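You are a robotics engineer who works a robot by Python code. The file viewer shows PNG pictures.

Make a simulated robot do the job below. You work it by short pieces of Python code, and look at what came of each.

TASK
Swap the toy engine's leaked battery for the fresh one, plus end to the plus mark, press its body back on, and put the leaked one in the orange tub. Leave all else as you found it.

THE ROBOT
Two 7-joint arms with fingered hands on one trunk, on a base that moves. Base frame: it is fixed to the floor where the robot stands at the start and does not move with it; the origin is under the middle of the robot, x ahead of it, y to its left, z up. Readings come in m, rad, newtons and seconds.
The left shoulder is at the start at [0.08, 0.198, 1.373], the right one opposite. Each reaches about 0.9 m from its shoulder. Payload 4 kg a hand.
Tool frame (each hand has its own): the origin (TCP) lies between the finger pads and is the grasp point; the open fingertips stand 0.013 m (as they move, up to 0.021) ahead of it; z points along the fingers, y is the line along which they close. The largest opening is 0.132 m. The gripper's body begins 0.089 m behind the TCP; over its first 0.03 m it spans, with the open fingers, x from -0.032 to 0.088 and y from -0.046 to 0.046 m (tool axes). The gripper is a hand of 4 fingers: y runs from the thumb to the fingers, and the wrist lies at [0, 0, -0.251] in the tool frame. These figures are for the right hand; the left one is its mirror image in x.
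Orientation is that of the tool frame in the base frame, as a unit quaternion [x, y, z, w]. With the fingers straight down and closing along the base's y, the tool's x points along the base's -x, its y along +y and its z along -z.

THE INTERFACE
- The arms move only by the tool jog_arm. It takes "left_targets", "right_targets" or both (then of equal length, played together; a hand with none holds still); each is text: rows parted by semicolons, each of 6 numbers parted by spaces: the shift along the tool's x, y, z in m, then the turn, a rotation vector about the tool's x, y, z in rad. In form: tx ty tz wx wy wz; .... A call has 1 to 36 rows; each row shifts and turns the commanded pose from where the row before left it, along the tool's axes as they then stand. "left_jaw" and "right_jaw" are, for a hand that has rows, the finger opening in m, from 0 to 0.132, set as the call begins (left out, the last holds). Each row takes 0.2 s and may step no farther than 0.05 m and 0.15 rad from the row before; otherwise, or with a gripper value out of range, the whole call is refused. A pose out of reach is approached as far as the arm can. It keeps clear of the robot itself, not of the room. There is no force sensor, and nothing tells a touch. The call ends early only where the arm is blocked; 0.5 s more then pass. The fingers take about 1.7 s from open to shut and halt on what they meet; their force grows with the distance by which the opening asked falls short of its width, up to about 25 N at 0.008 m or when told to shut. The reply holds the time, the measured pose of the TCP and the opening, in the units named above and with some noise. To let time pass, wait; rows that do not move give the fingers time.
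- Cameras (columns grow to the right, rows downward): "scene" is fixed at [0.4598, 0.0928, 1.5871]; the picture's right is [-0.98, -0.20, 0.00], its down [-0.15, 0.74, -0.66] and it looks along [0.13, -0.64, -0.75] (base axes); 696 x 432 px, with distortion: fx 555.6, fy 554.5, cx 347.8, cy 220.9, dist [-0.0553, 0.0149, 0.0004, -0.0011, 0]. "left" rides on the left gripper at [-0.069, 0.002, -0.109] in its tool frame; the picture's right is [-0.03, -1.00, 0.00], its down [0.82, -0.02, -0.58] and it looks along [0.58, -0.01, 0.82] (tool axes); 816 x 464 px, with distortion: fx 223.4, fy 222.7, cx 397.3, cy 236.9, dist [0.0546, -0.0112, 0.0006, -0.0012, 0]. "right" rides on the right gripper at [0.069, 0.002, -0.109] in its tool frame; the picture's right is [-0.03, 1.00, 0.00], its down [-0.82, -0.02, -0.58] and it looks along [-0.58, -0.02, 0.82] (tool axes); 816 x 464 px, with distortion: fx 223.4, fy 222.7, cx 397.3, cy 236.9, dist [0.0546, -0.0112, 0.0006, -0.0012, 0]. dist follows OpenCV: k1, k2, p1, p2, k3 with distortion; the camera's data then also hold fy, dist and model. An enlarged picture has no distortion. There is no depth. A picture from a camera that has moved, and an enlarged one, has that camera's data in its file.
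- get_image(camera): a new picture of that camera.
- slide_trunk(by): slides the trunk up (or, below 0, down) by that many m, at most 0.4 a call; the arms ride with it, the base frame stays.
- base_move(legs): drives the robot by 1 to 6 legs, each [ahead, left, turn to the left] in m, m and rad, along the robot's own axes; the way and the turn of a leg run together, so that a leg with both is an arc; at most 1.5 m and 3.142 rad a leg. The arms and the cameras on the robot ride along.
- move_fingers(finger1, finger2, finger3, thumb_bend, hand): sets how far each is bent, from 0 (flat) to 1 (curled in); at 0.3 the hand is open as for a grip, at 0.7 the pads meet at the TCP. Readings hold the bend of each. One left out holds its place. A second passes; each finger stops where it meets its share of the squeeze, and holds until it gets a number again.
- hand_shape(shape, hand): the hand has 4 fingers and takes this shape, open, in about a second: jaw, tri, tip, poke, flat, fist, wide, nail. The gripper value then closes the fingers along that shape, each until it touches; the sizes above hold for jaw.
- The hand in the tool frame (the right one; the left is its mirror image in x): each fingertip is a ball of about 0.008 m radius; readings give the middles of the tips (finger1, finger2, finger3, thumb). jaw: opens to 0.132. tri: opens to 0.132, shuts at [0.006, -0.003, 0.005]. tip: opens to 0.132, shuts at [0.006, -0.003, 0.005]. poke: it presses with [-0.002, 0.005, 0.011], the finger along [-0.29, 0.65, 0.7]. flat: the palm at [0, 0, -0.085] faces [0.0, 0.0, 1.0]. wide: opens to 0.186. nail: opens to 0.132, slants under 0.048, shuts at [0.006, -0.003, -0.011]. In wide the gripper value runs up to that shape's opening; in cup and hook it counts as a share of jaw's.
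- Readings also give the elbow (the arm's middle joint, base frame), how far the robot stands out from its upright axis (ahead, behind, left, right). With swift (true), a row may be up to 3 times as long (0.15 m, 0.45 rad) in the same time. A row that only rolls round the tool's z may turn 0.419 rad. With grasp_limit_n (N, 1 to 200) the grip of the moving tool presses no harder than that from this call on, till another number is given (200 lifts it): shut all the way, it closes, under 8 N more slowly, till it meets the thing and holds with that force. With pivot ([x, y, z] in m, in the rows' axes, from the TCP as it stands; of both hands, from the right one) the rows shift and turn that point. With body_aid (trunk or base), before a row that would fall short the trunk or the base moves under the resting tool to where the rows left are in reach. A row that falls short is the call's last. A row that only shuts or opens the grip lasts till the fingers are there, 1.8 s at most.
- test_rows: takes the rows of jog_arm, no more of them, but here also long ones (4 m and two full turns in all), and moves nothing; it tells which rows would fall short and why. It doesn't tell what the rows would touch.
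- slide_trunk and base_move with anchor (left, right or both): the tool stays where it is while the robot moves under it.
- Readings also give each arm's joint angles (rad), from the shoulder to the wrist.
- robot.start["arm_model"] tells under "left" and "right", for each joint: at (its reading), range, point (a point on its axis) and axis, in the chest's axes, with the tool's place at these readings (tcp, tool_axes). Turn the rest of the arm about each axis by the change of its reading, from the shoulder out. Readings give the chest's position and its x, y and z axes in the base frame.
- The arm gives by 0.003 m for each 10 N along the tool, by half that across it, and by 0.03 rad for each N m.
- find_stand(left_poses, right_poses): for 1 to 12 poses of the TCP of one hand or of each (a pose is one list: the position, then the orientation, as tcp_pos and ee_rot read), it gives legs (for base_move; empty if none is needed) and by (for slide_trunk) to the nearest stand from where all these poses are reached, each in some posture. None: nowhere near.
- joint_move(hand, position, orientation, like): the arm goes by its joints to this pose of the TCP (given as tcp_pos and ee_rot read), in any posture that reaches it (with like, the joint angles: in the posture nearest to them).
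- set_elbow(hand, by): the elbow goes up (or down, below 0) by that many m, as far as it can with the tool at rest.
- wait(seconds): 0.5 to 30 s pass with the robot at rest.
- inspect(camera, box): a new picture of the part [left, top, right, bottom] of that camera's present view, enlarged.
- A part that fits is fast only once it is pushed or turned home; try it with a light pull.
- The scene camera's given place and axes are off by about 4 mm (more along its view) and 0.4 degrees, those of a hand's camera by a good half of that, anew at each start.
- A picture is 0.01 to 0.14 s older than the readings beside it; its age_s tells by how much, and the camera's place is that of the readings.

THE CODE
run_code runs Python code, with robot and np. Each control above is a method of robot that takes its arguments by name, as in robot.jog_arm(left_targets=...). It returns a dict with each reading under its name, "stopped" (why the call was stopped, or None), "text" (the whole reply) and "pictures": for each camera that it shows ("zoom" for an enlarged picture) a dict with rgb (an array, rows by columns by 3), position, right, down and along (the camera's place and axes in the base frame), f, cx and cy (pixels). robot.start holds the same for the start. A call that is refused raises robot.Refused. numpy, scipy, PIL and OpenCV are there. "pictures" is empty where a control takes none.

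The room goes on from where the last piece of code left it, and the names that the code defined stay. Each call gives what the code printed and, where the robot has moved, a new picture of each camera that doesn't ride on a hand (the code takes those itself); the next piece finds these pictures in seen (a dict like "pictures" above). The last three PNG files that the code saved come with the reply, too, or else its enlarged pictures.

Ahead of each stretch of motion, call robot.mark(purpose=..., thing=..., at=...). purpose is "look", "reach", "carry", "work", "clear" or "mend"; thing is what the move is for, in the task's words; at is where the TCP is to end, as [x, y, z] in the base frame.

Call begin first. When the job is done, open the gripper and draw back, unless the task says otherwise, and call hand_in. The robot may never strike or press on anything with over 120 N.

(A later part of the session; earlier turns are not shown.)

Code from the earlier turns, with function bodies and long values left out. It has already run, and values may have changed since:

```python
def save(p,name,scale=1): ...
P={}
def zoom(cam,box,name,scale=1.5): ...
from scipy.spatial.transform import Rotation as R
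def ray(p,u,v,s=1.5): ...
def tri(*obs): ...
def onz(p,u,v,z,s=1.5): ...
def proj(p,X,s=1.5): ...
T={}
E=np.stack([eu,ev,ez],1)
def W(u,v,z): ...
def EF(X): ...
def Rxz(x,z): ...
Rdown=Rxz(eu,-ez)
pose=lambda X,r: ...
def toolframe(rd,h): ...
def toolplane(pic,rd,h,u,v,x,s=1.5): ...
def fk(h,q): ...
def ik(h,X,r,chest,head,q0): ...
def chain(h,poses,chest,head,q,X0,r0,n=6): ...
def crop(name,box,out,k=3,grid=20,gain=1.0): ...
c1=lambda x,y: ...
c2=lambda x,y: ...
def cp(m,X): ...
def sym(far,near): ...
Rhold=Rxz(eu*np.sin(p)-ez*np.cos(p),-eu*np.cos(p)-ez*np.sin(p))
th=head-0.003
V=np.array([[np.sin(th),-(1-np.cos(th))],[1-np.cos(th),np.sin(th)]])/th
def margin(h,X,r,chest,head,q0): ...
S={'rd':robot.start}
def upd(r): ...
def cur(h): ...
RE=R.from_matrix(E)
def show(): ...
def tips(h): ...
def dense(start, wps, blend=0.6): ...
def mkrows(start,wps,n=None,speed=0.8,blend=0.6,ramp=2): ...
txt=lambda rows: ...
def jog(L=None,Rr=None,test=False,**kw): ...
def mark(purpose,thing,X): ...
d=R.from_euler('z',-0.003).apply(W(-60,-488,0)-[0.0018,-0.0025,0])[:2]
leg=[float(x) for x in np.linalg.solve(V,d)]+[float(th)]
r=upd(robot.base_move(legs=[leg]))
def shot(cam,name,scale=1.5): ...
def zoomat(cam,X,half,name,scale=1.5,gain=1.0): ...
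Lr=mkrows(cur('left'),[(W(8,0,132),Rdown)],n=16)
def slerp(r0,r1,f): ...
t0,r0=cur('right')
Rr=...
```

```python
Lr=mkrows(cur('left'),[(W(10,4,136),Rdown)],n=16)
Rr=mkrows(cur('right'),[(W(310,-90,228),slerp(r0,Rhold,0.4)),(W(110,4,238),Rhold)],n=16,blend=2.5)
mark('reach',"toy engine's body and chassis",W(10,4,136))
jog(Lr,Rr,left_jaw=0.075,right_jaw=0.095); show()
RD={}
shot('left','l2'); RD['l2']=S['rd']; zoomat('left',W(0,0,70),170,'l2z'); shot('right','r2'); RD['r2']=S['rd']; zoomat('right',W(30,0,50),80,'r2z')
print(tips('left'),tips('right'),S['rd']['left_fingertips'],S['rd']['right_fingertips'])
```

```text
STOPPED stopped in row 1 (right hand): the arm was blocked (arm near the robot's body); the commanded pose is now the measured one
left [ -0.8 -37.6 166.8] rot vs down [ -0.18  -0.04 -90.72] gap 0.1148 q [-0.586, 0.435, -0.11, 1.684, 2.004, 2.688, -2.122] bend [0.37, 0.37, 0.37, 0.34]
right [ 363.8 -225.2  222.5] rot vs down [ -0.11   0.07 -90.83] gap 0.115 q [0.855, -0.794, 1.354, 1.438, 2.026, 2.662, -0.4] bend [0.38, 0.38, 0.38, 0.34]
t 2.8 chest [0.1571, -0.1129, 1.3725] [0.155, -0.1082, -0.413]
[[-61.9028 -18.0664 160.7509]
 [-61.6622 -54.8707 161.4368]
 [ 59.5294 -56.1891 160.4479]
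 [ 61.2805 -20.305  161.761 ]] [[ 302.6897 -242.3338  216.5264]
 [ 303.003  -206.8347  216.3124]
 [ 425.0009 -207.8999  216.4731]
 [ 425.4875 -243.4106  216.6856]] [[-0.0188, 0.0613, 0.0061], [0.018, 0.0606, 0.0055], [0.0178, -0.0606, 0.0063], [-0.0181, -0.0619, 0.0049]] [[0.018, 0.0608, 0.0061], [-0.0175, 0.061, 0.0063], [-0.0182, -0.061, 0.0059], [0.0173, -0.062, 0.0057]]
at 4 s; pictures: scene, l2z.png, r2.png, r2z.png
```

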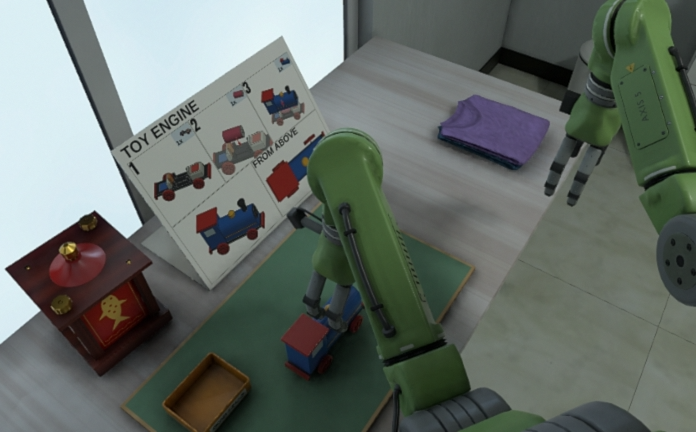

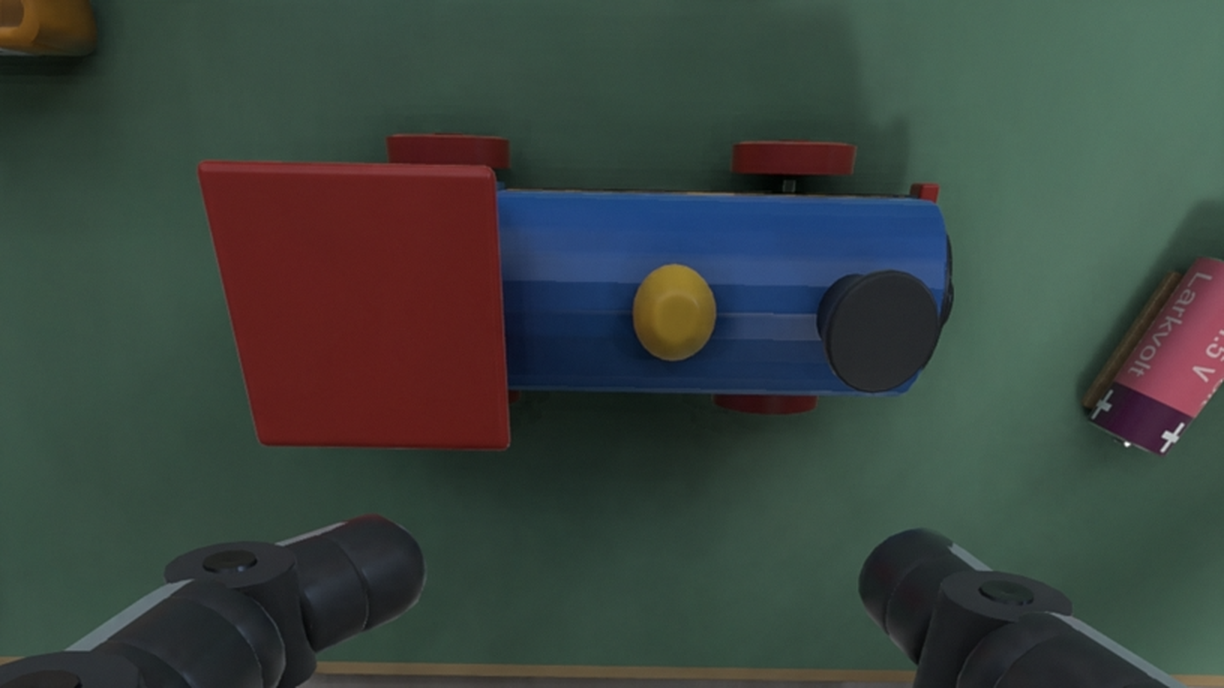

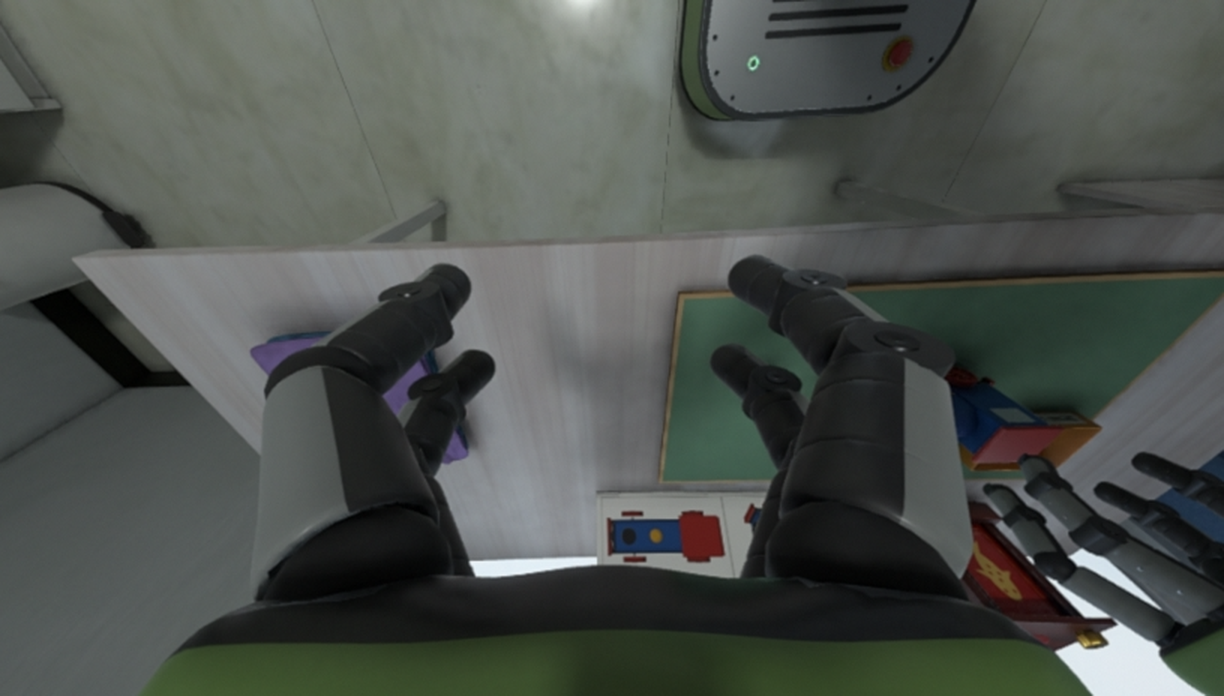

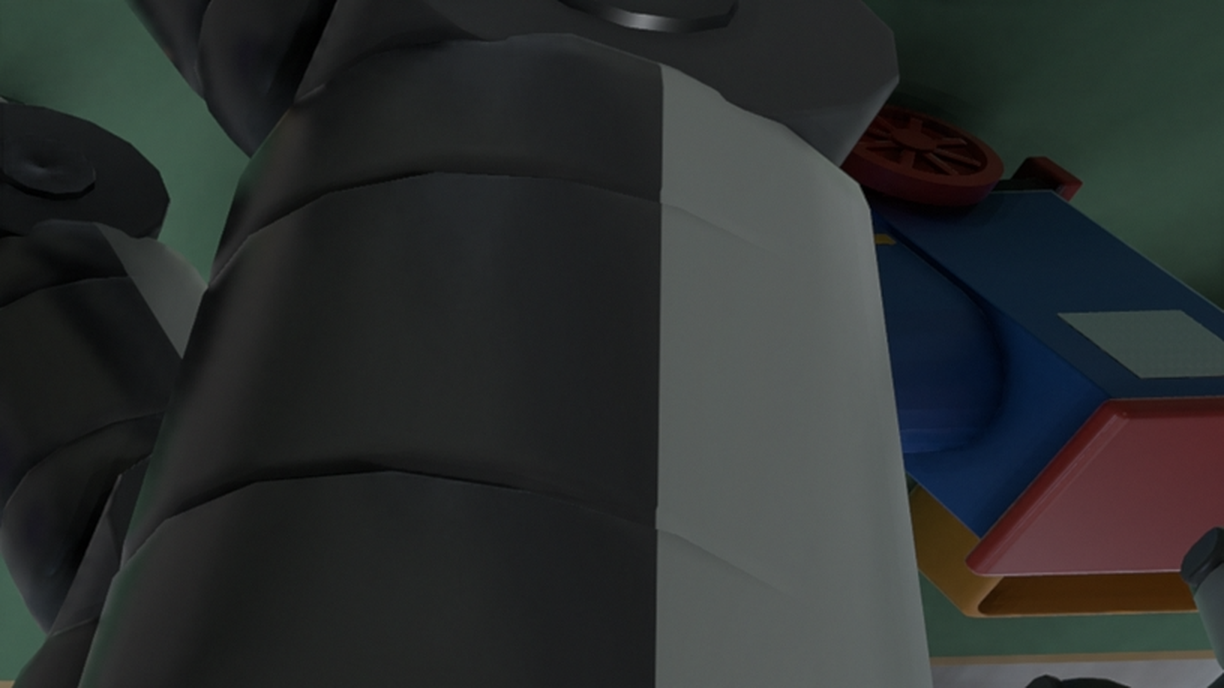

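```python
q0=np.array(S['rd']['right_joint angles']); chest=np.array(S['rd']['chest position']); hd=-0.408
q1,e,_=ik('right',W(110,4,238),Rhold,chest,hd,np.array([0.25,-0.17,1.0,1.09,2.63,2.66,-1.13])); print(q1,e)
for f in np.linspace(0,1,6): print(EF(R.from_euler('z',hd).apply(fk('right',q0+(q1-q0)*f)[0])+chest).round())
mark('reach',"toy engine's body",W(10,4,136))
jog(mkrows(cur('left'),[(W(10,4,136),Rdown)],n=14),left_jaw=0.075); show()
mark('reach',"toy engine's chassis",W(110,4,238))
try:
    r=upd(robot.joint_move(hand='right',position=list(map(float,W(110,4,238))),orientation=list(map(float,Rhold.as_quat())),like=list(map(float,q1)))); show()
except robot.Refused as ex: print(ex)
shot('left','l2'); RD['l2']=S['rd']; zoomat('left',W(0,0,70),220,'l2z'); zoomat('right',W(30,0,50),110,'r2z')
print(tips('left'),tips('right'),S['rd']['left_fingertips'],S['rd']['right_fingertips'])
```

```text
[ 0.2282 -0.1115  0.9937  1.047   2.6224  2.6688 -1.1253] 1.3328378258831389e-05
[ 363. -226.  225.]
[ 332. -165.  215.]
[ 290. -110.  212.]
[238. -62. 214.]
[177. -23. 223.]
[110.   4. 238.]
left [  8.8   5.1 136.7] rot vs down [-0.16 -0.03 -0.24] gap 0.0751 q [-0.553, 0.559, -0.168, 1.463, 2.271, 2.349, -0.311] bend [0.47, 0.47, 0.47, 0.48]
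right [ 364.2 -225.9  222.9] rot vs down [ -0.11   0.07 -90.83] gap 0.0933 q [0.855, -0.796, 1.354, 1.44, 2.026, 2.662, -0.4] bend [0.41, 0.41, 0.41, 0.43]
t 7.8 chest [0.157, -0.1125, 1.3725] [0.155, -0.1083, -0.413]
STOPPED stopped (right hand): the arm was blocked; the commanded pose is now the measured one
left [  8.7   4.6 136.7] rot vs down [-0.16 -0.03 -0.24] gap 0.0751 q [-0.553, 0.559, -0.168, 1.463, 2.271, 2.351, -0.311] bend [0.47, 0.47, 0.47, 0.48]
right [ 349.2 -196.2  217.6] rot vs down [ -0.8    3.08 -81.97] gap 0.0934 q [0.791, -0.737, 1.335, 1.384, 2.084, 2.655, -0.459] bend [0.41, 0.41, 0.41, 0.43]
t 8.9 chest [0.1578, -0.1133, 1.3729] [0.155, -0.1083, -0.413]
[[ -9.8088 -41.0578 131.4165]
 [ 25.8919 -40.9074 131.9357]
 [ 27.6739  49.3855 131.6861]
 [ -9.7251  49.4384 129.7654]] [[ 297.3626 -221.6429  214.6796]
 [ 292.3291 -185.8011  215.4254]
 [ 400.9003 -170.7638  210.9116]
 [ 405.5684 -206.5213  208.9828]] [[-0.0183, 0.0457, 0.0054], [0.0174, 0.0454, 0.0049], [0.0188, -0.0449, 0.0049], [-0.0186, -0.0448, 0.0068]] [[0.0181, 0.0547, 0.0047], [-0.0181, 0.0547, 0.005], [-0.0178, -0.055, 0.0049], [0.0183, -0.0547, 0.0058]]
at 9 s; pictures: scene, l2.png, l2z.png, r2z.png
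```

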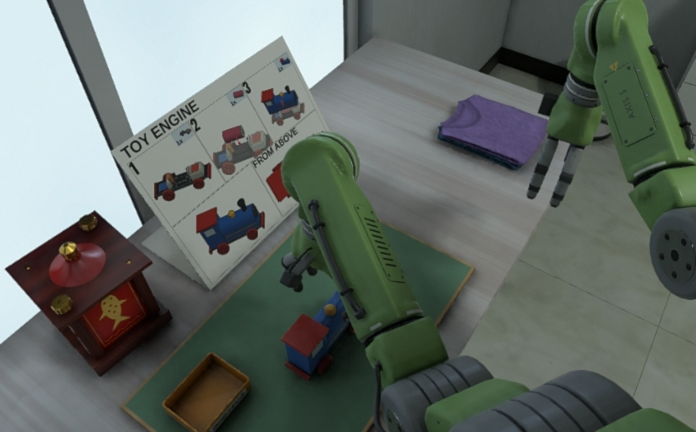

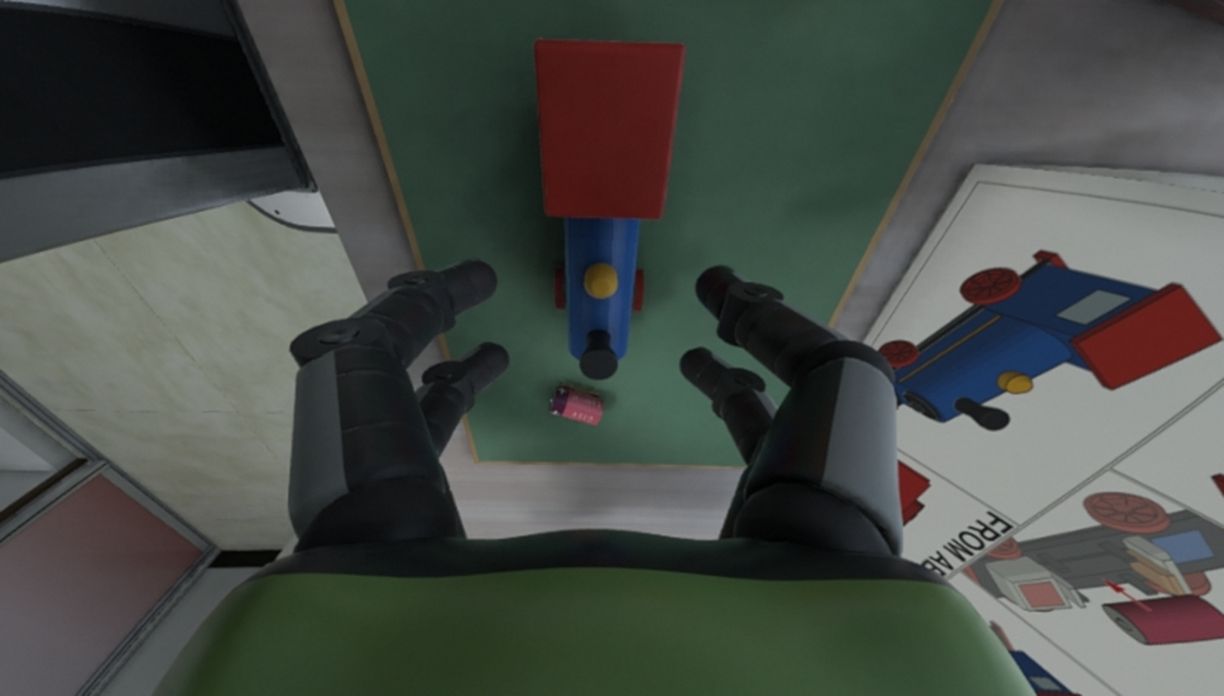

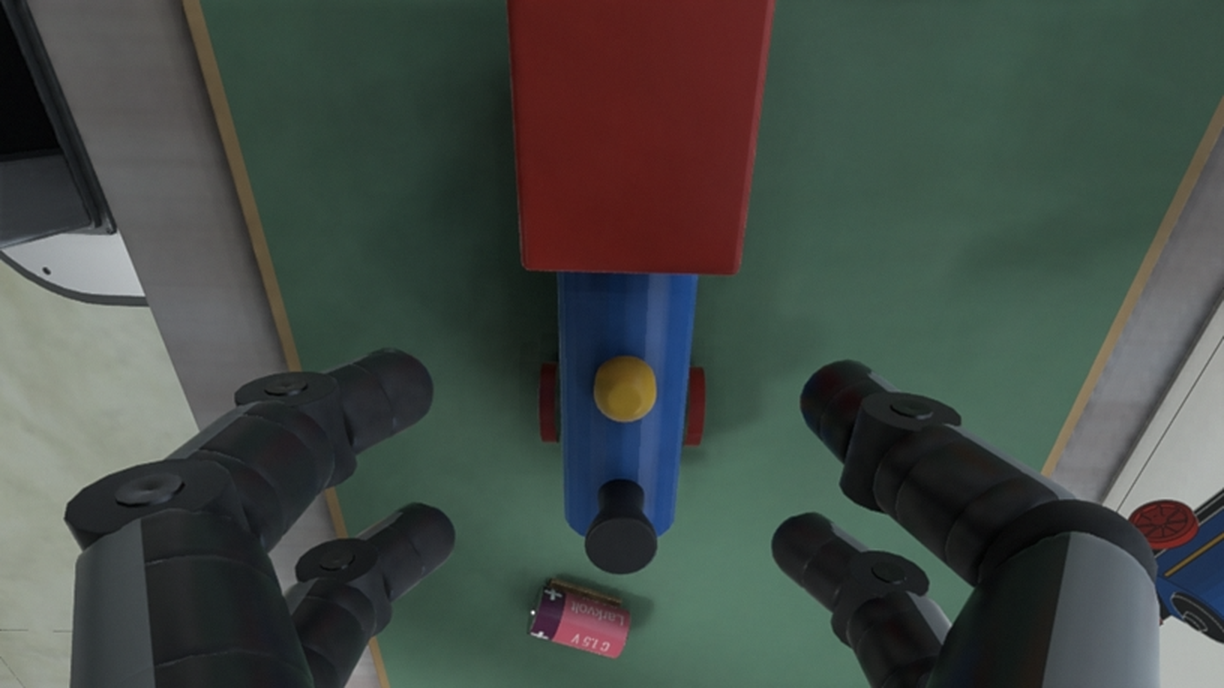

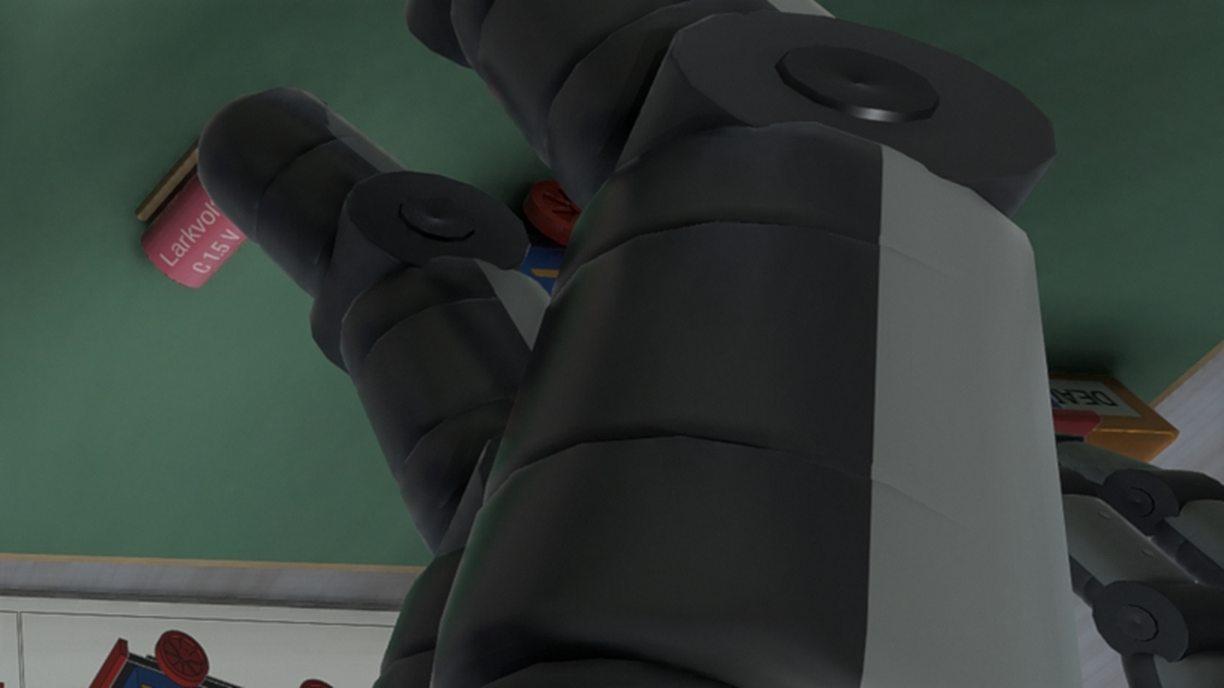

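```python
print(r['text'])
qn=np.array(S['rd']['right_joint angles'])
print(fk('right',q0)[2][:4],fk('right',qn)[2][:4])
shot('right','r3'); zoom('scene',[520,0,696,432],'sa')
t0,r0=cur('right')
for tgt in [W(385,-150,218),W(350,-120,218),W(300,-100,225)]:
    jog(None,mkrows(cur('right'),[(tgt,r0)]),test=True)
jog(None,mkrows(cur('right'),[(W(365,-120,220),slerp(r0,Rhold,0.15)),(W(110,4,238),Rhold)],n=16,blend=2),test=True)
```

```text
clock: 8.9
left_tcp_pos: [0.5894, -0.3646, 0.8867]
left_ee_rot: [-0.553, 0.833, 0.001, -0.001]
left_finger_gap: 0.0751
left_shape: jaw
left_bend: [0.47, 0.47, 0.47, 0.48]
left_fingertips: [[-0.0183, 0.0457, 0.0054], [0.0174, 0.0454, 0.0049], [0.0188, -0.0449, 0.0049], [-0.0186, -0.0448, 0.0068]]
left_joint angles: [-0.553, 0.559, -0.168, 1.463, 2.271, 2.351, -0.311]
left_elbow: [0.4161, -0.1125, 1.0877]
right_tcp_pos: [0.2732, -0.6018, 0.9676]
right_ee_rot: [0.127, 0.992, 0.019, 0.017]
right_finger_gap: 0.0934
right_shape: jaw
right_bend: [0.41, 0.41, 0.41, 0.43]
right_fingertips: [[0.0181, 0.0547, 0.0047], [-0.0181, 0.0547, 0.005], [-0.0178, -0.055, 0.0049], [0.0183, -0.0547, 0.0058]]
right_joint angles: [0.791, -0.737, 1.335, 1.384, 2.084, 2.655, -0.459]
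right_elbow: [0.1543, -0.3339, 1.1312]
trunk travel left (down, up): [-0.782, 0.058]
robot x, y, heading: [0.155, -0.1083, -0.413]
stands out: [0.57, 0.275, 0.29, 0.485]
chest position: [0.1578, -0.1133, 1.3729]
chest axes: [[0.9179, -0.3968, -0.0014], [0.3968, 0.9179, 0.001], [0.0009, -0.0014, 1.0]]
stopped (right hand): the arm was blocked; the commanded pose is now the measured one
[[ 0.0778 -0.196   0.1005]
 [ 0.078  -0.1961  0.0005]
 [-0.0005 -0.1058 -0.1175]
 [ 0.0783 -0.1963 -0.2404]] [[ 0.0778 -0.196   0.1005]
 [ 0.078  -0.1961  0.0005]
 [-0.0012 -0.116  -0.1241]
 [ 0.0864 -0.2045 -0.2424]]
TEST: every row is in reach
right fingertips at the last pose, as now bent (base frame): [[0.3, -0.594, 0.965], [0.335, -0.603, 0.967], [0.308, -0.71, 0.962], [0.273, -0.701, 0.96]]
TEST: every row is in reach
right fingertips at the last pose, as now bent (base frame): [[0.341, -0.573, 0.966], [0.376, -0.582, 0.967], [0.349, -0.688, 0.962], [0.314, -0.679, 0.96]]
TEST: every row is in reach
right fingertips at the last pose, as now bent (base frame): [[0.378, -0.534, 0.972], [0.413, -0.543, 0.974], [0.386, -0.65, 0.969], [0.351, -0.641, 0.967]]
TEST: every row is in reach
right fingertips at the last pose, as now bent (base frame): [[0.495, -0.447, 0.975], [0.506, -0.418, 0.994], [0.608, -0.46, 0.995], [0.597, -0.488, 0.975]]
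at 9 s; pictures: scene, r3.png, sa.png
```

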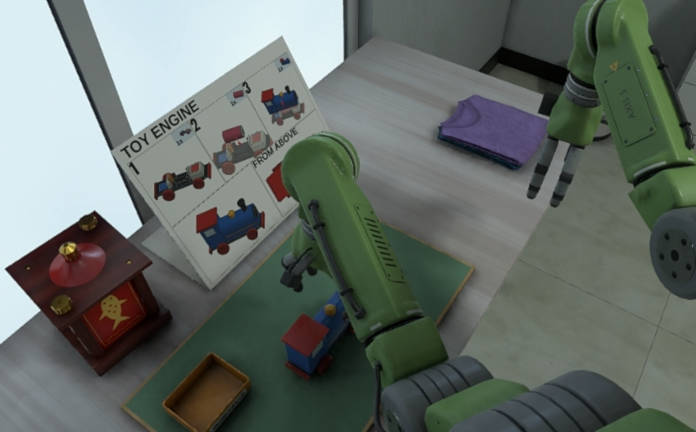

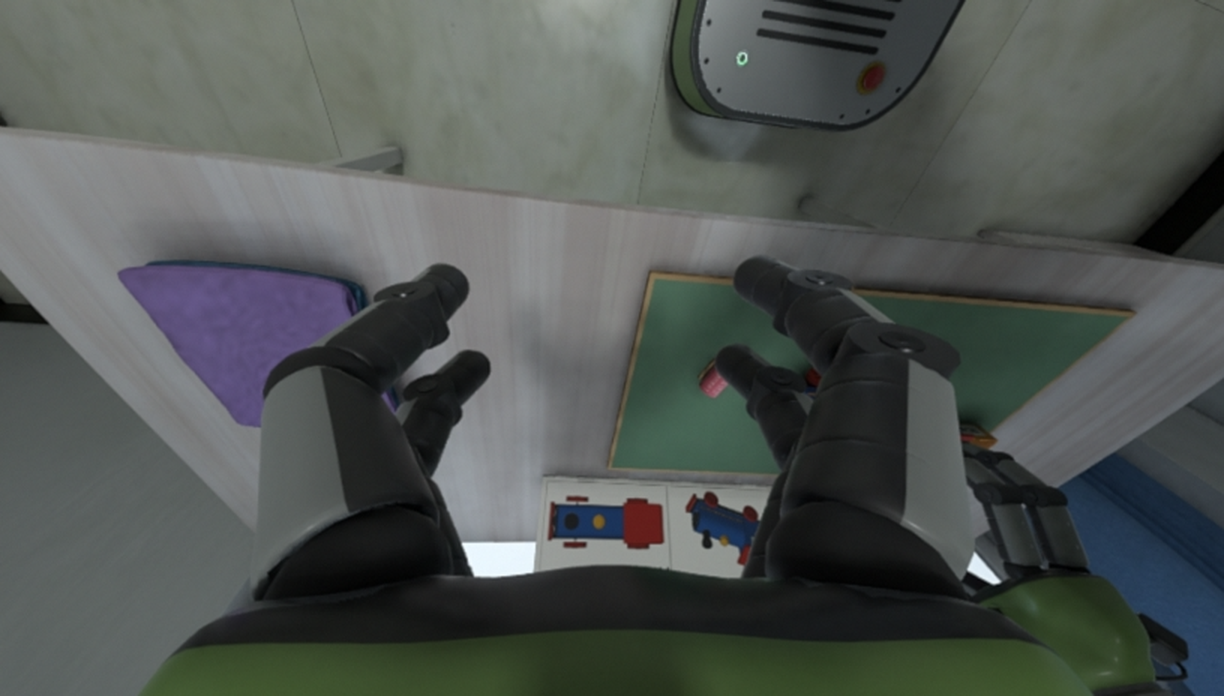

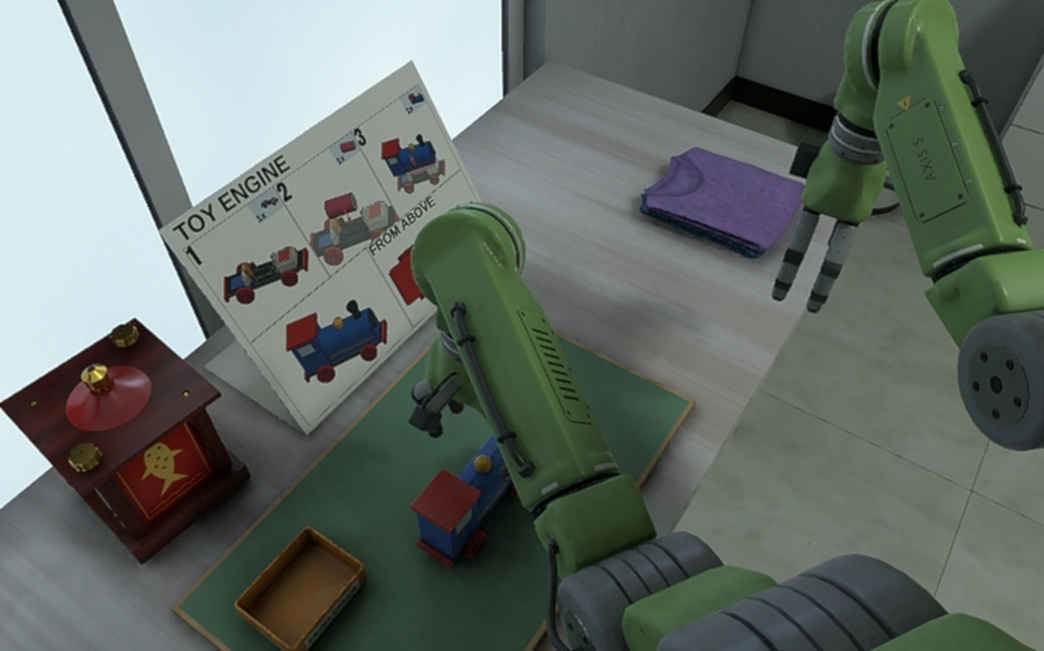

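```python
Rr=mkrows(cur('right'),[(W(385,-145,220),slerp(r0,Rhold,0.12)),(W(320,-50,228),slerp(r0,Rhold,0.42)),(W(112,4,238),Rhold)],n=16,blend=1.5)
t=jog(None,Rr,test=True)
if 'every row' in t['text']:
    mark('reach',"toy engine's chassis",W(112,4,238))
    jog(None,Rr); show()
    zoomat('right',W(30,0,50),130,'r2z'); RD['r2']=S['rd']
```

```text
TEST: every row is in reach
right fingertips at the last pose, as now bent (base frame): [[0.494, -0.449, 0.975], [0.506, -0.421, 0.994], [0.607, -0.462, 0.995], [0.596, -0.49, 0.975]]
left [  8.9   4.8 136.5] rot vs down [-0.22 -0.13 -0.24] gap 0.0751 q [-0.555, 0.557, -0.171, 1.459, 2.279, 2.337, -0.3] bend [0.47, 0.47, 0.47, 0.48]
right [110.2   3.8 238.8] rot vs down [ 0.17 31.84  0.21] gap 0.0934 q [0.229, -0.183, 1.141, 0.929, 2.69, 2.569, -1.079] bend [0.41, 0.41, 0.41, 0.43]
t 13.3 chest [0.1589, -0.1118, 1.3752] [0.155, -0.1083, -0.413]
at 13 s; pictures: scene, r2z.png
```

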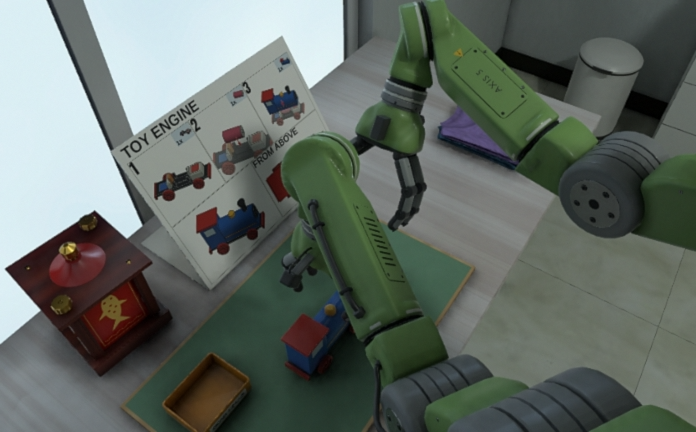

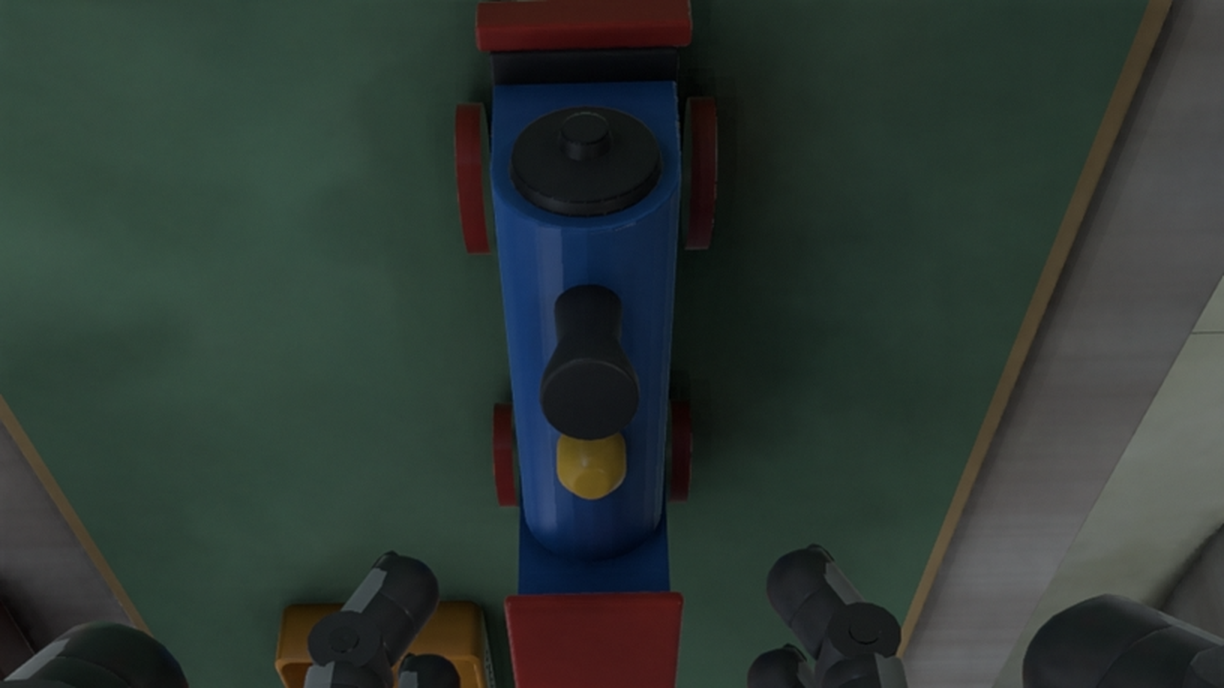

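```python
mark('reach',"toy engine's chassis",W(110,4,109))
r=upd(robot.slide_trunk(by=-0.13,anchor='left')); show()
RD['r4']=S['rd']; shot('right','r4'); zoomat('right',W(70,4,55),170,'r4z',gain=1.1); zoomat('left',W(0,4,80),200,'l4z',gain=1.1)
print(tips('right'))
```

```text
left [  8.8   5.4 136.7] rot vs down [-0.22 -0.13 -0.24] gap 0.0751 q [-0.553, 0.581, -0.086, 1.571, 1.826, 2.887, -0.756] bend [0.47, 0.47, 0.47, 0.48]
right [110.4   4.5 147.6] rot vs down [ 0.17 31.84  0.21] gap 0.0934 q [0.229, -0.152, 1.047, 0.988, 2.693, 2.566, -1.077] bend [0.41, 0.41, 0.41, 0.43]
t 17.3 chest [0.1582, -0.113, 1.2973] [0.155, -0.1083, -0.413]
[[123.4751 -50.1403 133.854 ]
 [ 92.5651 -50.2919 152.6976]
 [ 92.5846  59.4081 153.0337]
 [122.7773  59.2613 133.2223]]
at 17 s; pictures: scene, r4.png, r4z.png, l4z.png
```

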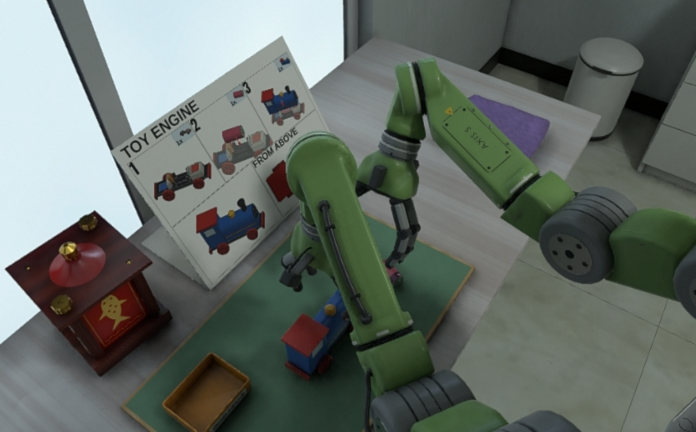

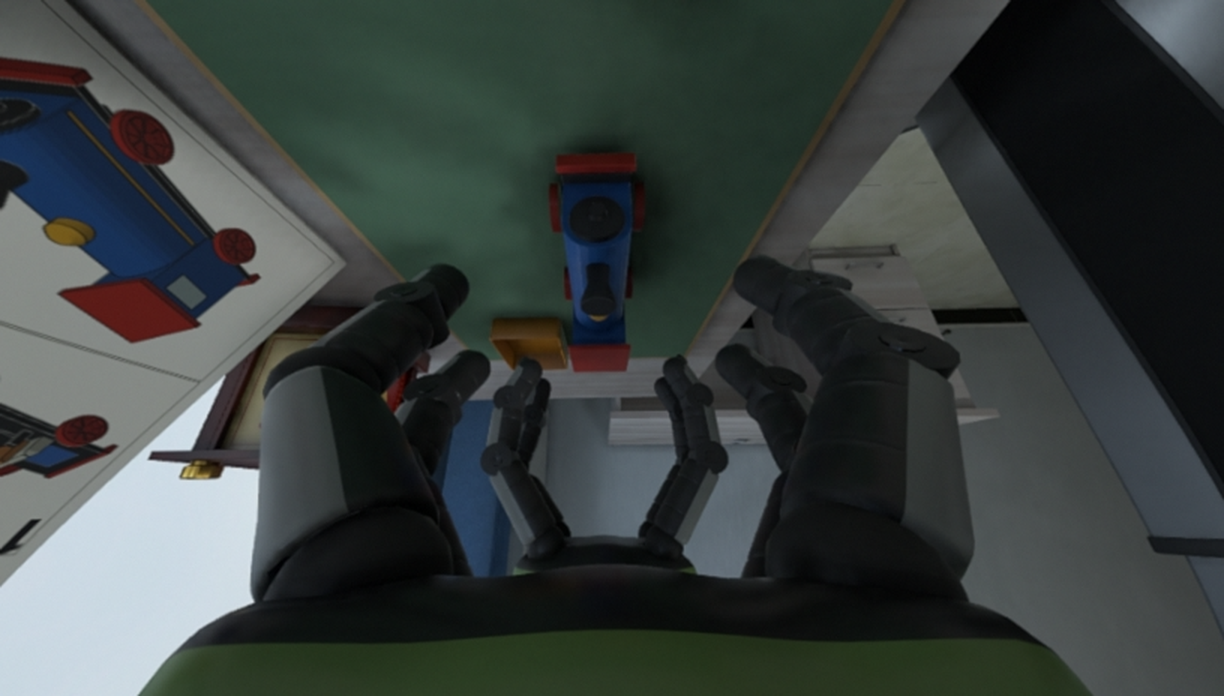

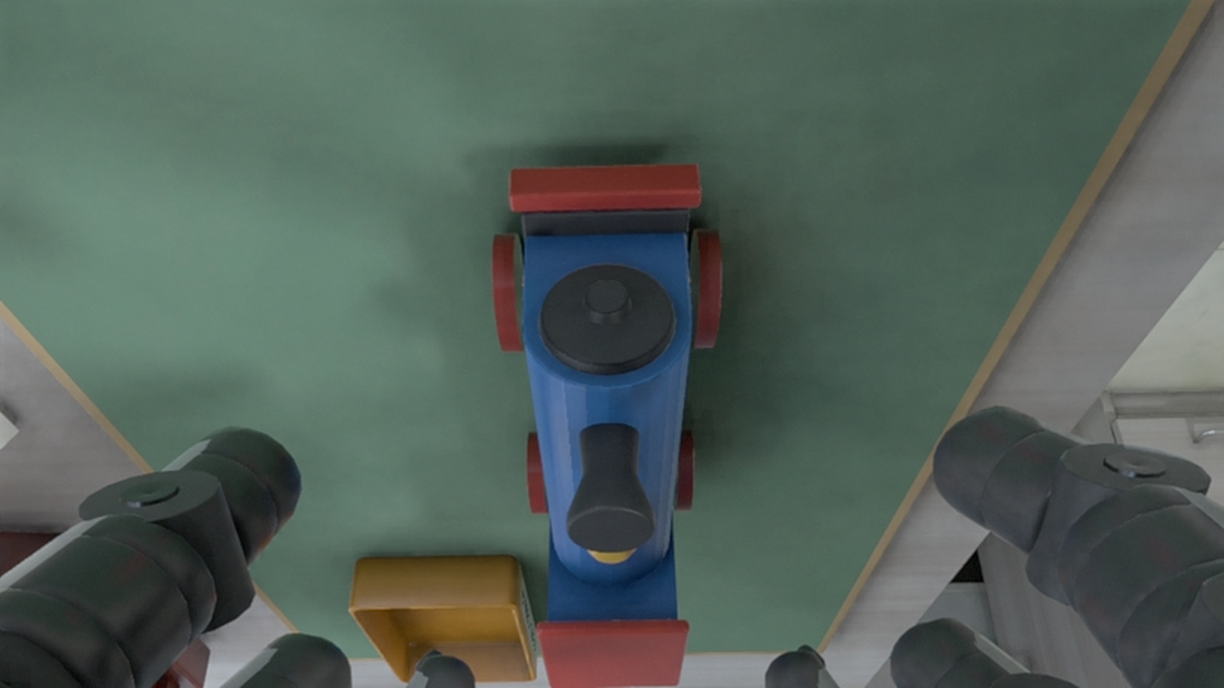

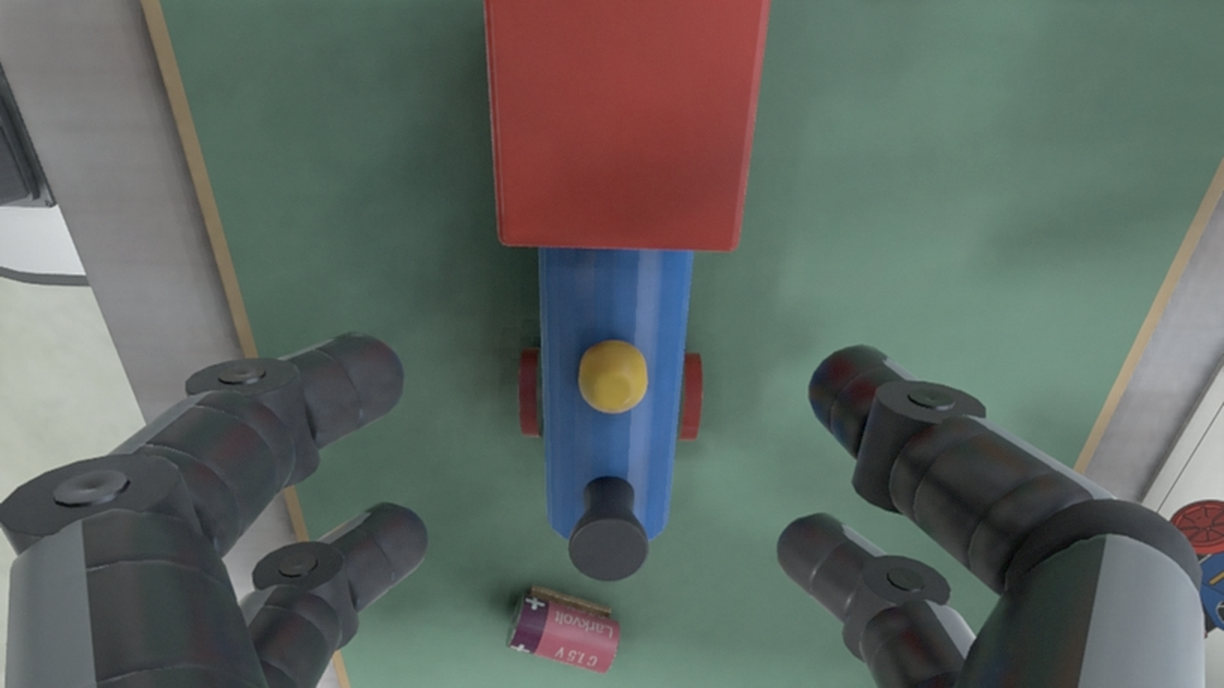

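```python
print(r['text'].splitlines()[-1])
zoomat('right',W(72,4,42),75,'r5a',gain=1.1); zoomat('right',W(20,4,104),75,'r5b',gain=1.1); zoomat('left',W(-48,4,98),130,'l5a',gain=1.1)
```

```text
chest axes: [[0.9179, -0.3968, -0.0024], [0.3968, 0.9179, 0.001], [0.0018, -0.0019, 1.0]]
at 17 s; pictures: r5a.png, r5b.png, l5a.png
```

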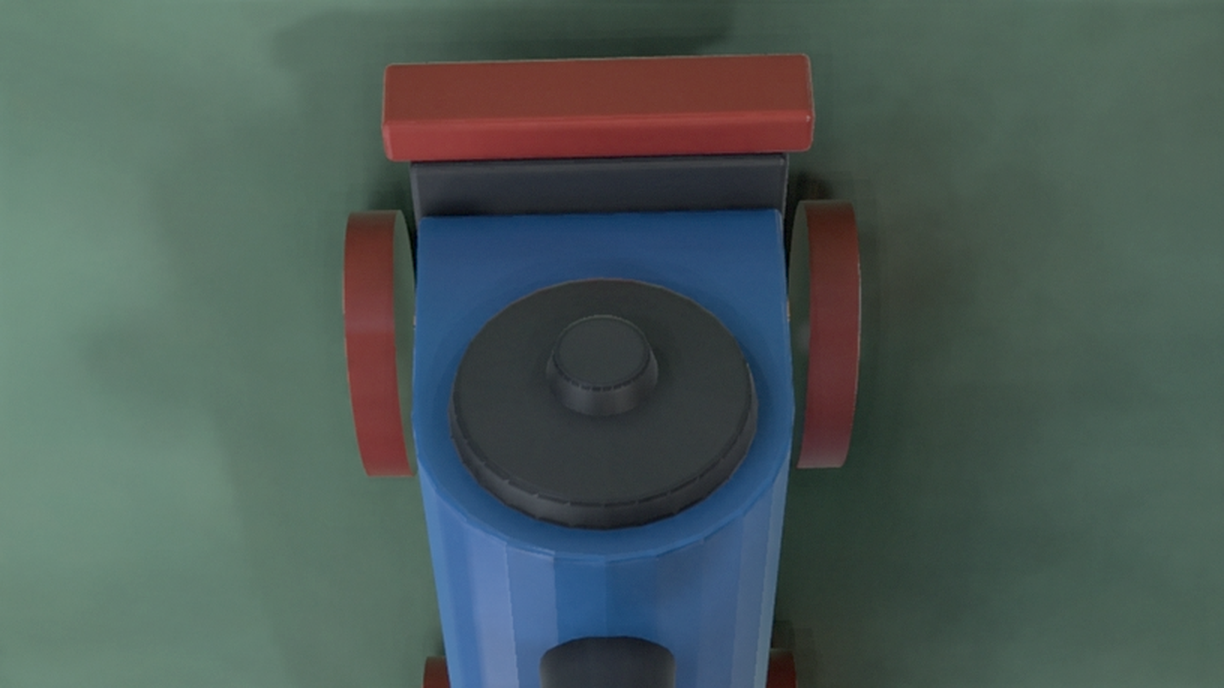

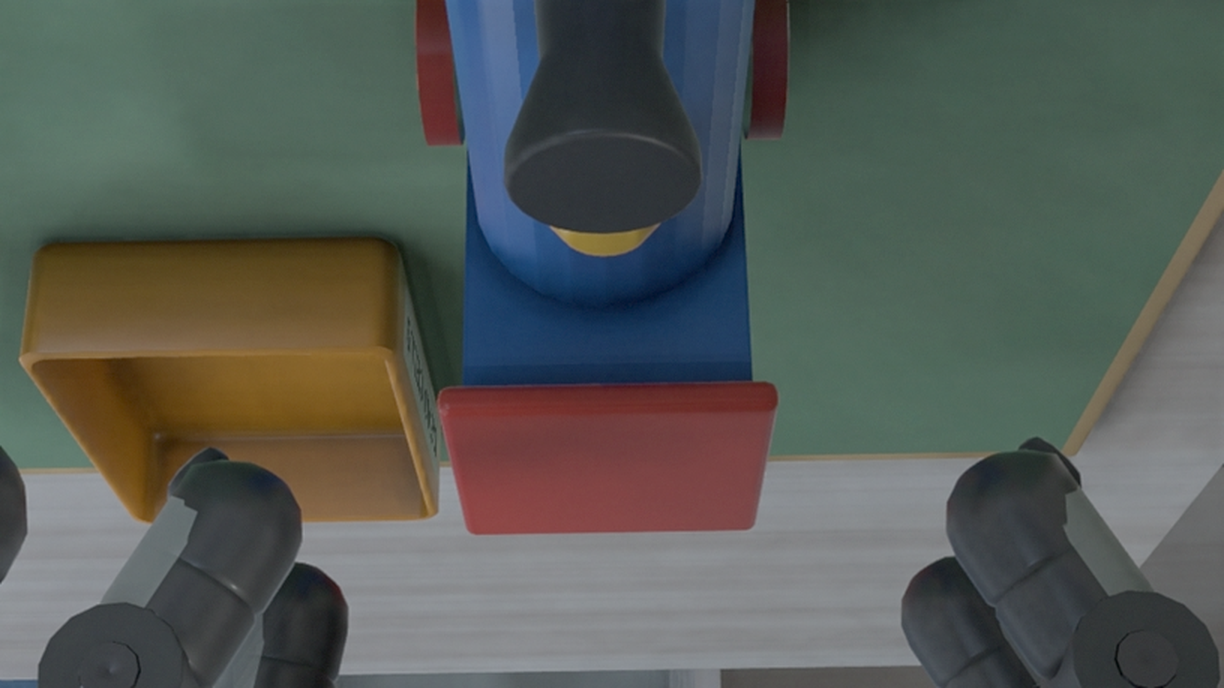

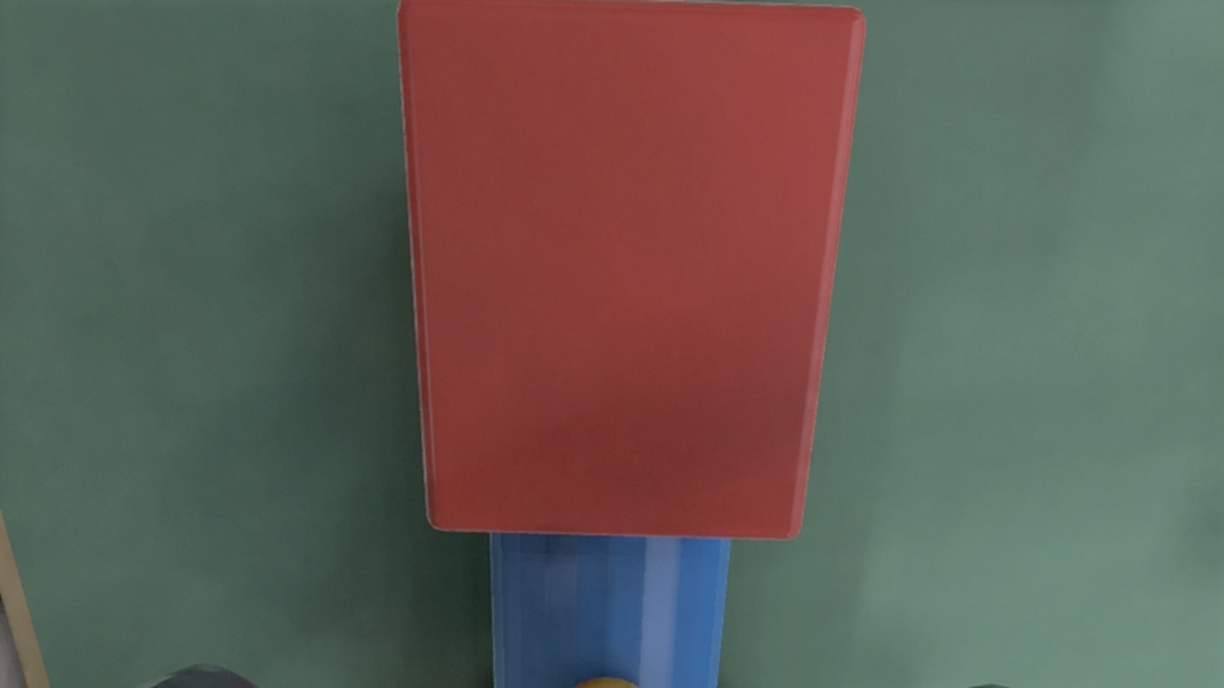

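```python
zoomat('left',W(32,4,96),95,'l5b',gain=1.1); zoomat('left',W(168,-14,16),68,'l5c',gain=1.1); zoomat('right',W(27,4,131),90,'r5c',gain=1.2)
print(tips('left'), proj('r5c',[W(*x) for x in tips('left')]))
```

```text
[[ -9.6996 -40.2638 131.4366]
 [ 26.0001 -40.1127 132.0149]
 [ 27.7825  50.1799 131.6677]
 [ -9.6133  50.2306 129.6849]] [[883.4405 420.7202]
 [924.3673 348.2104]
 [280.8456 350.2103]
 [328.0458 417.4465]]
at 17 s; pictures: l5b.png, l5c.png, r5c.png
```

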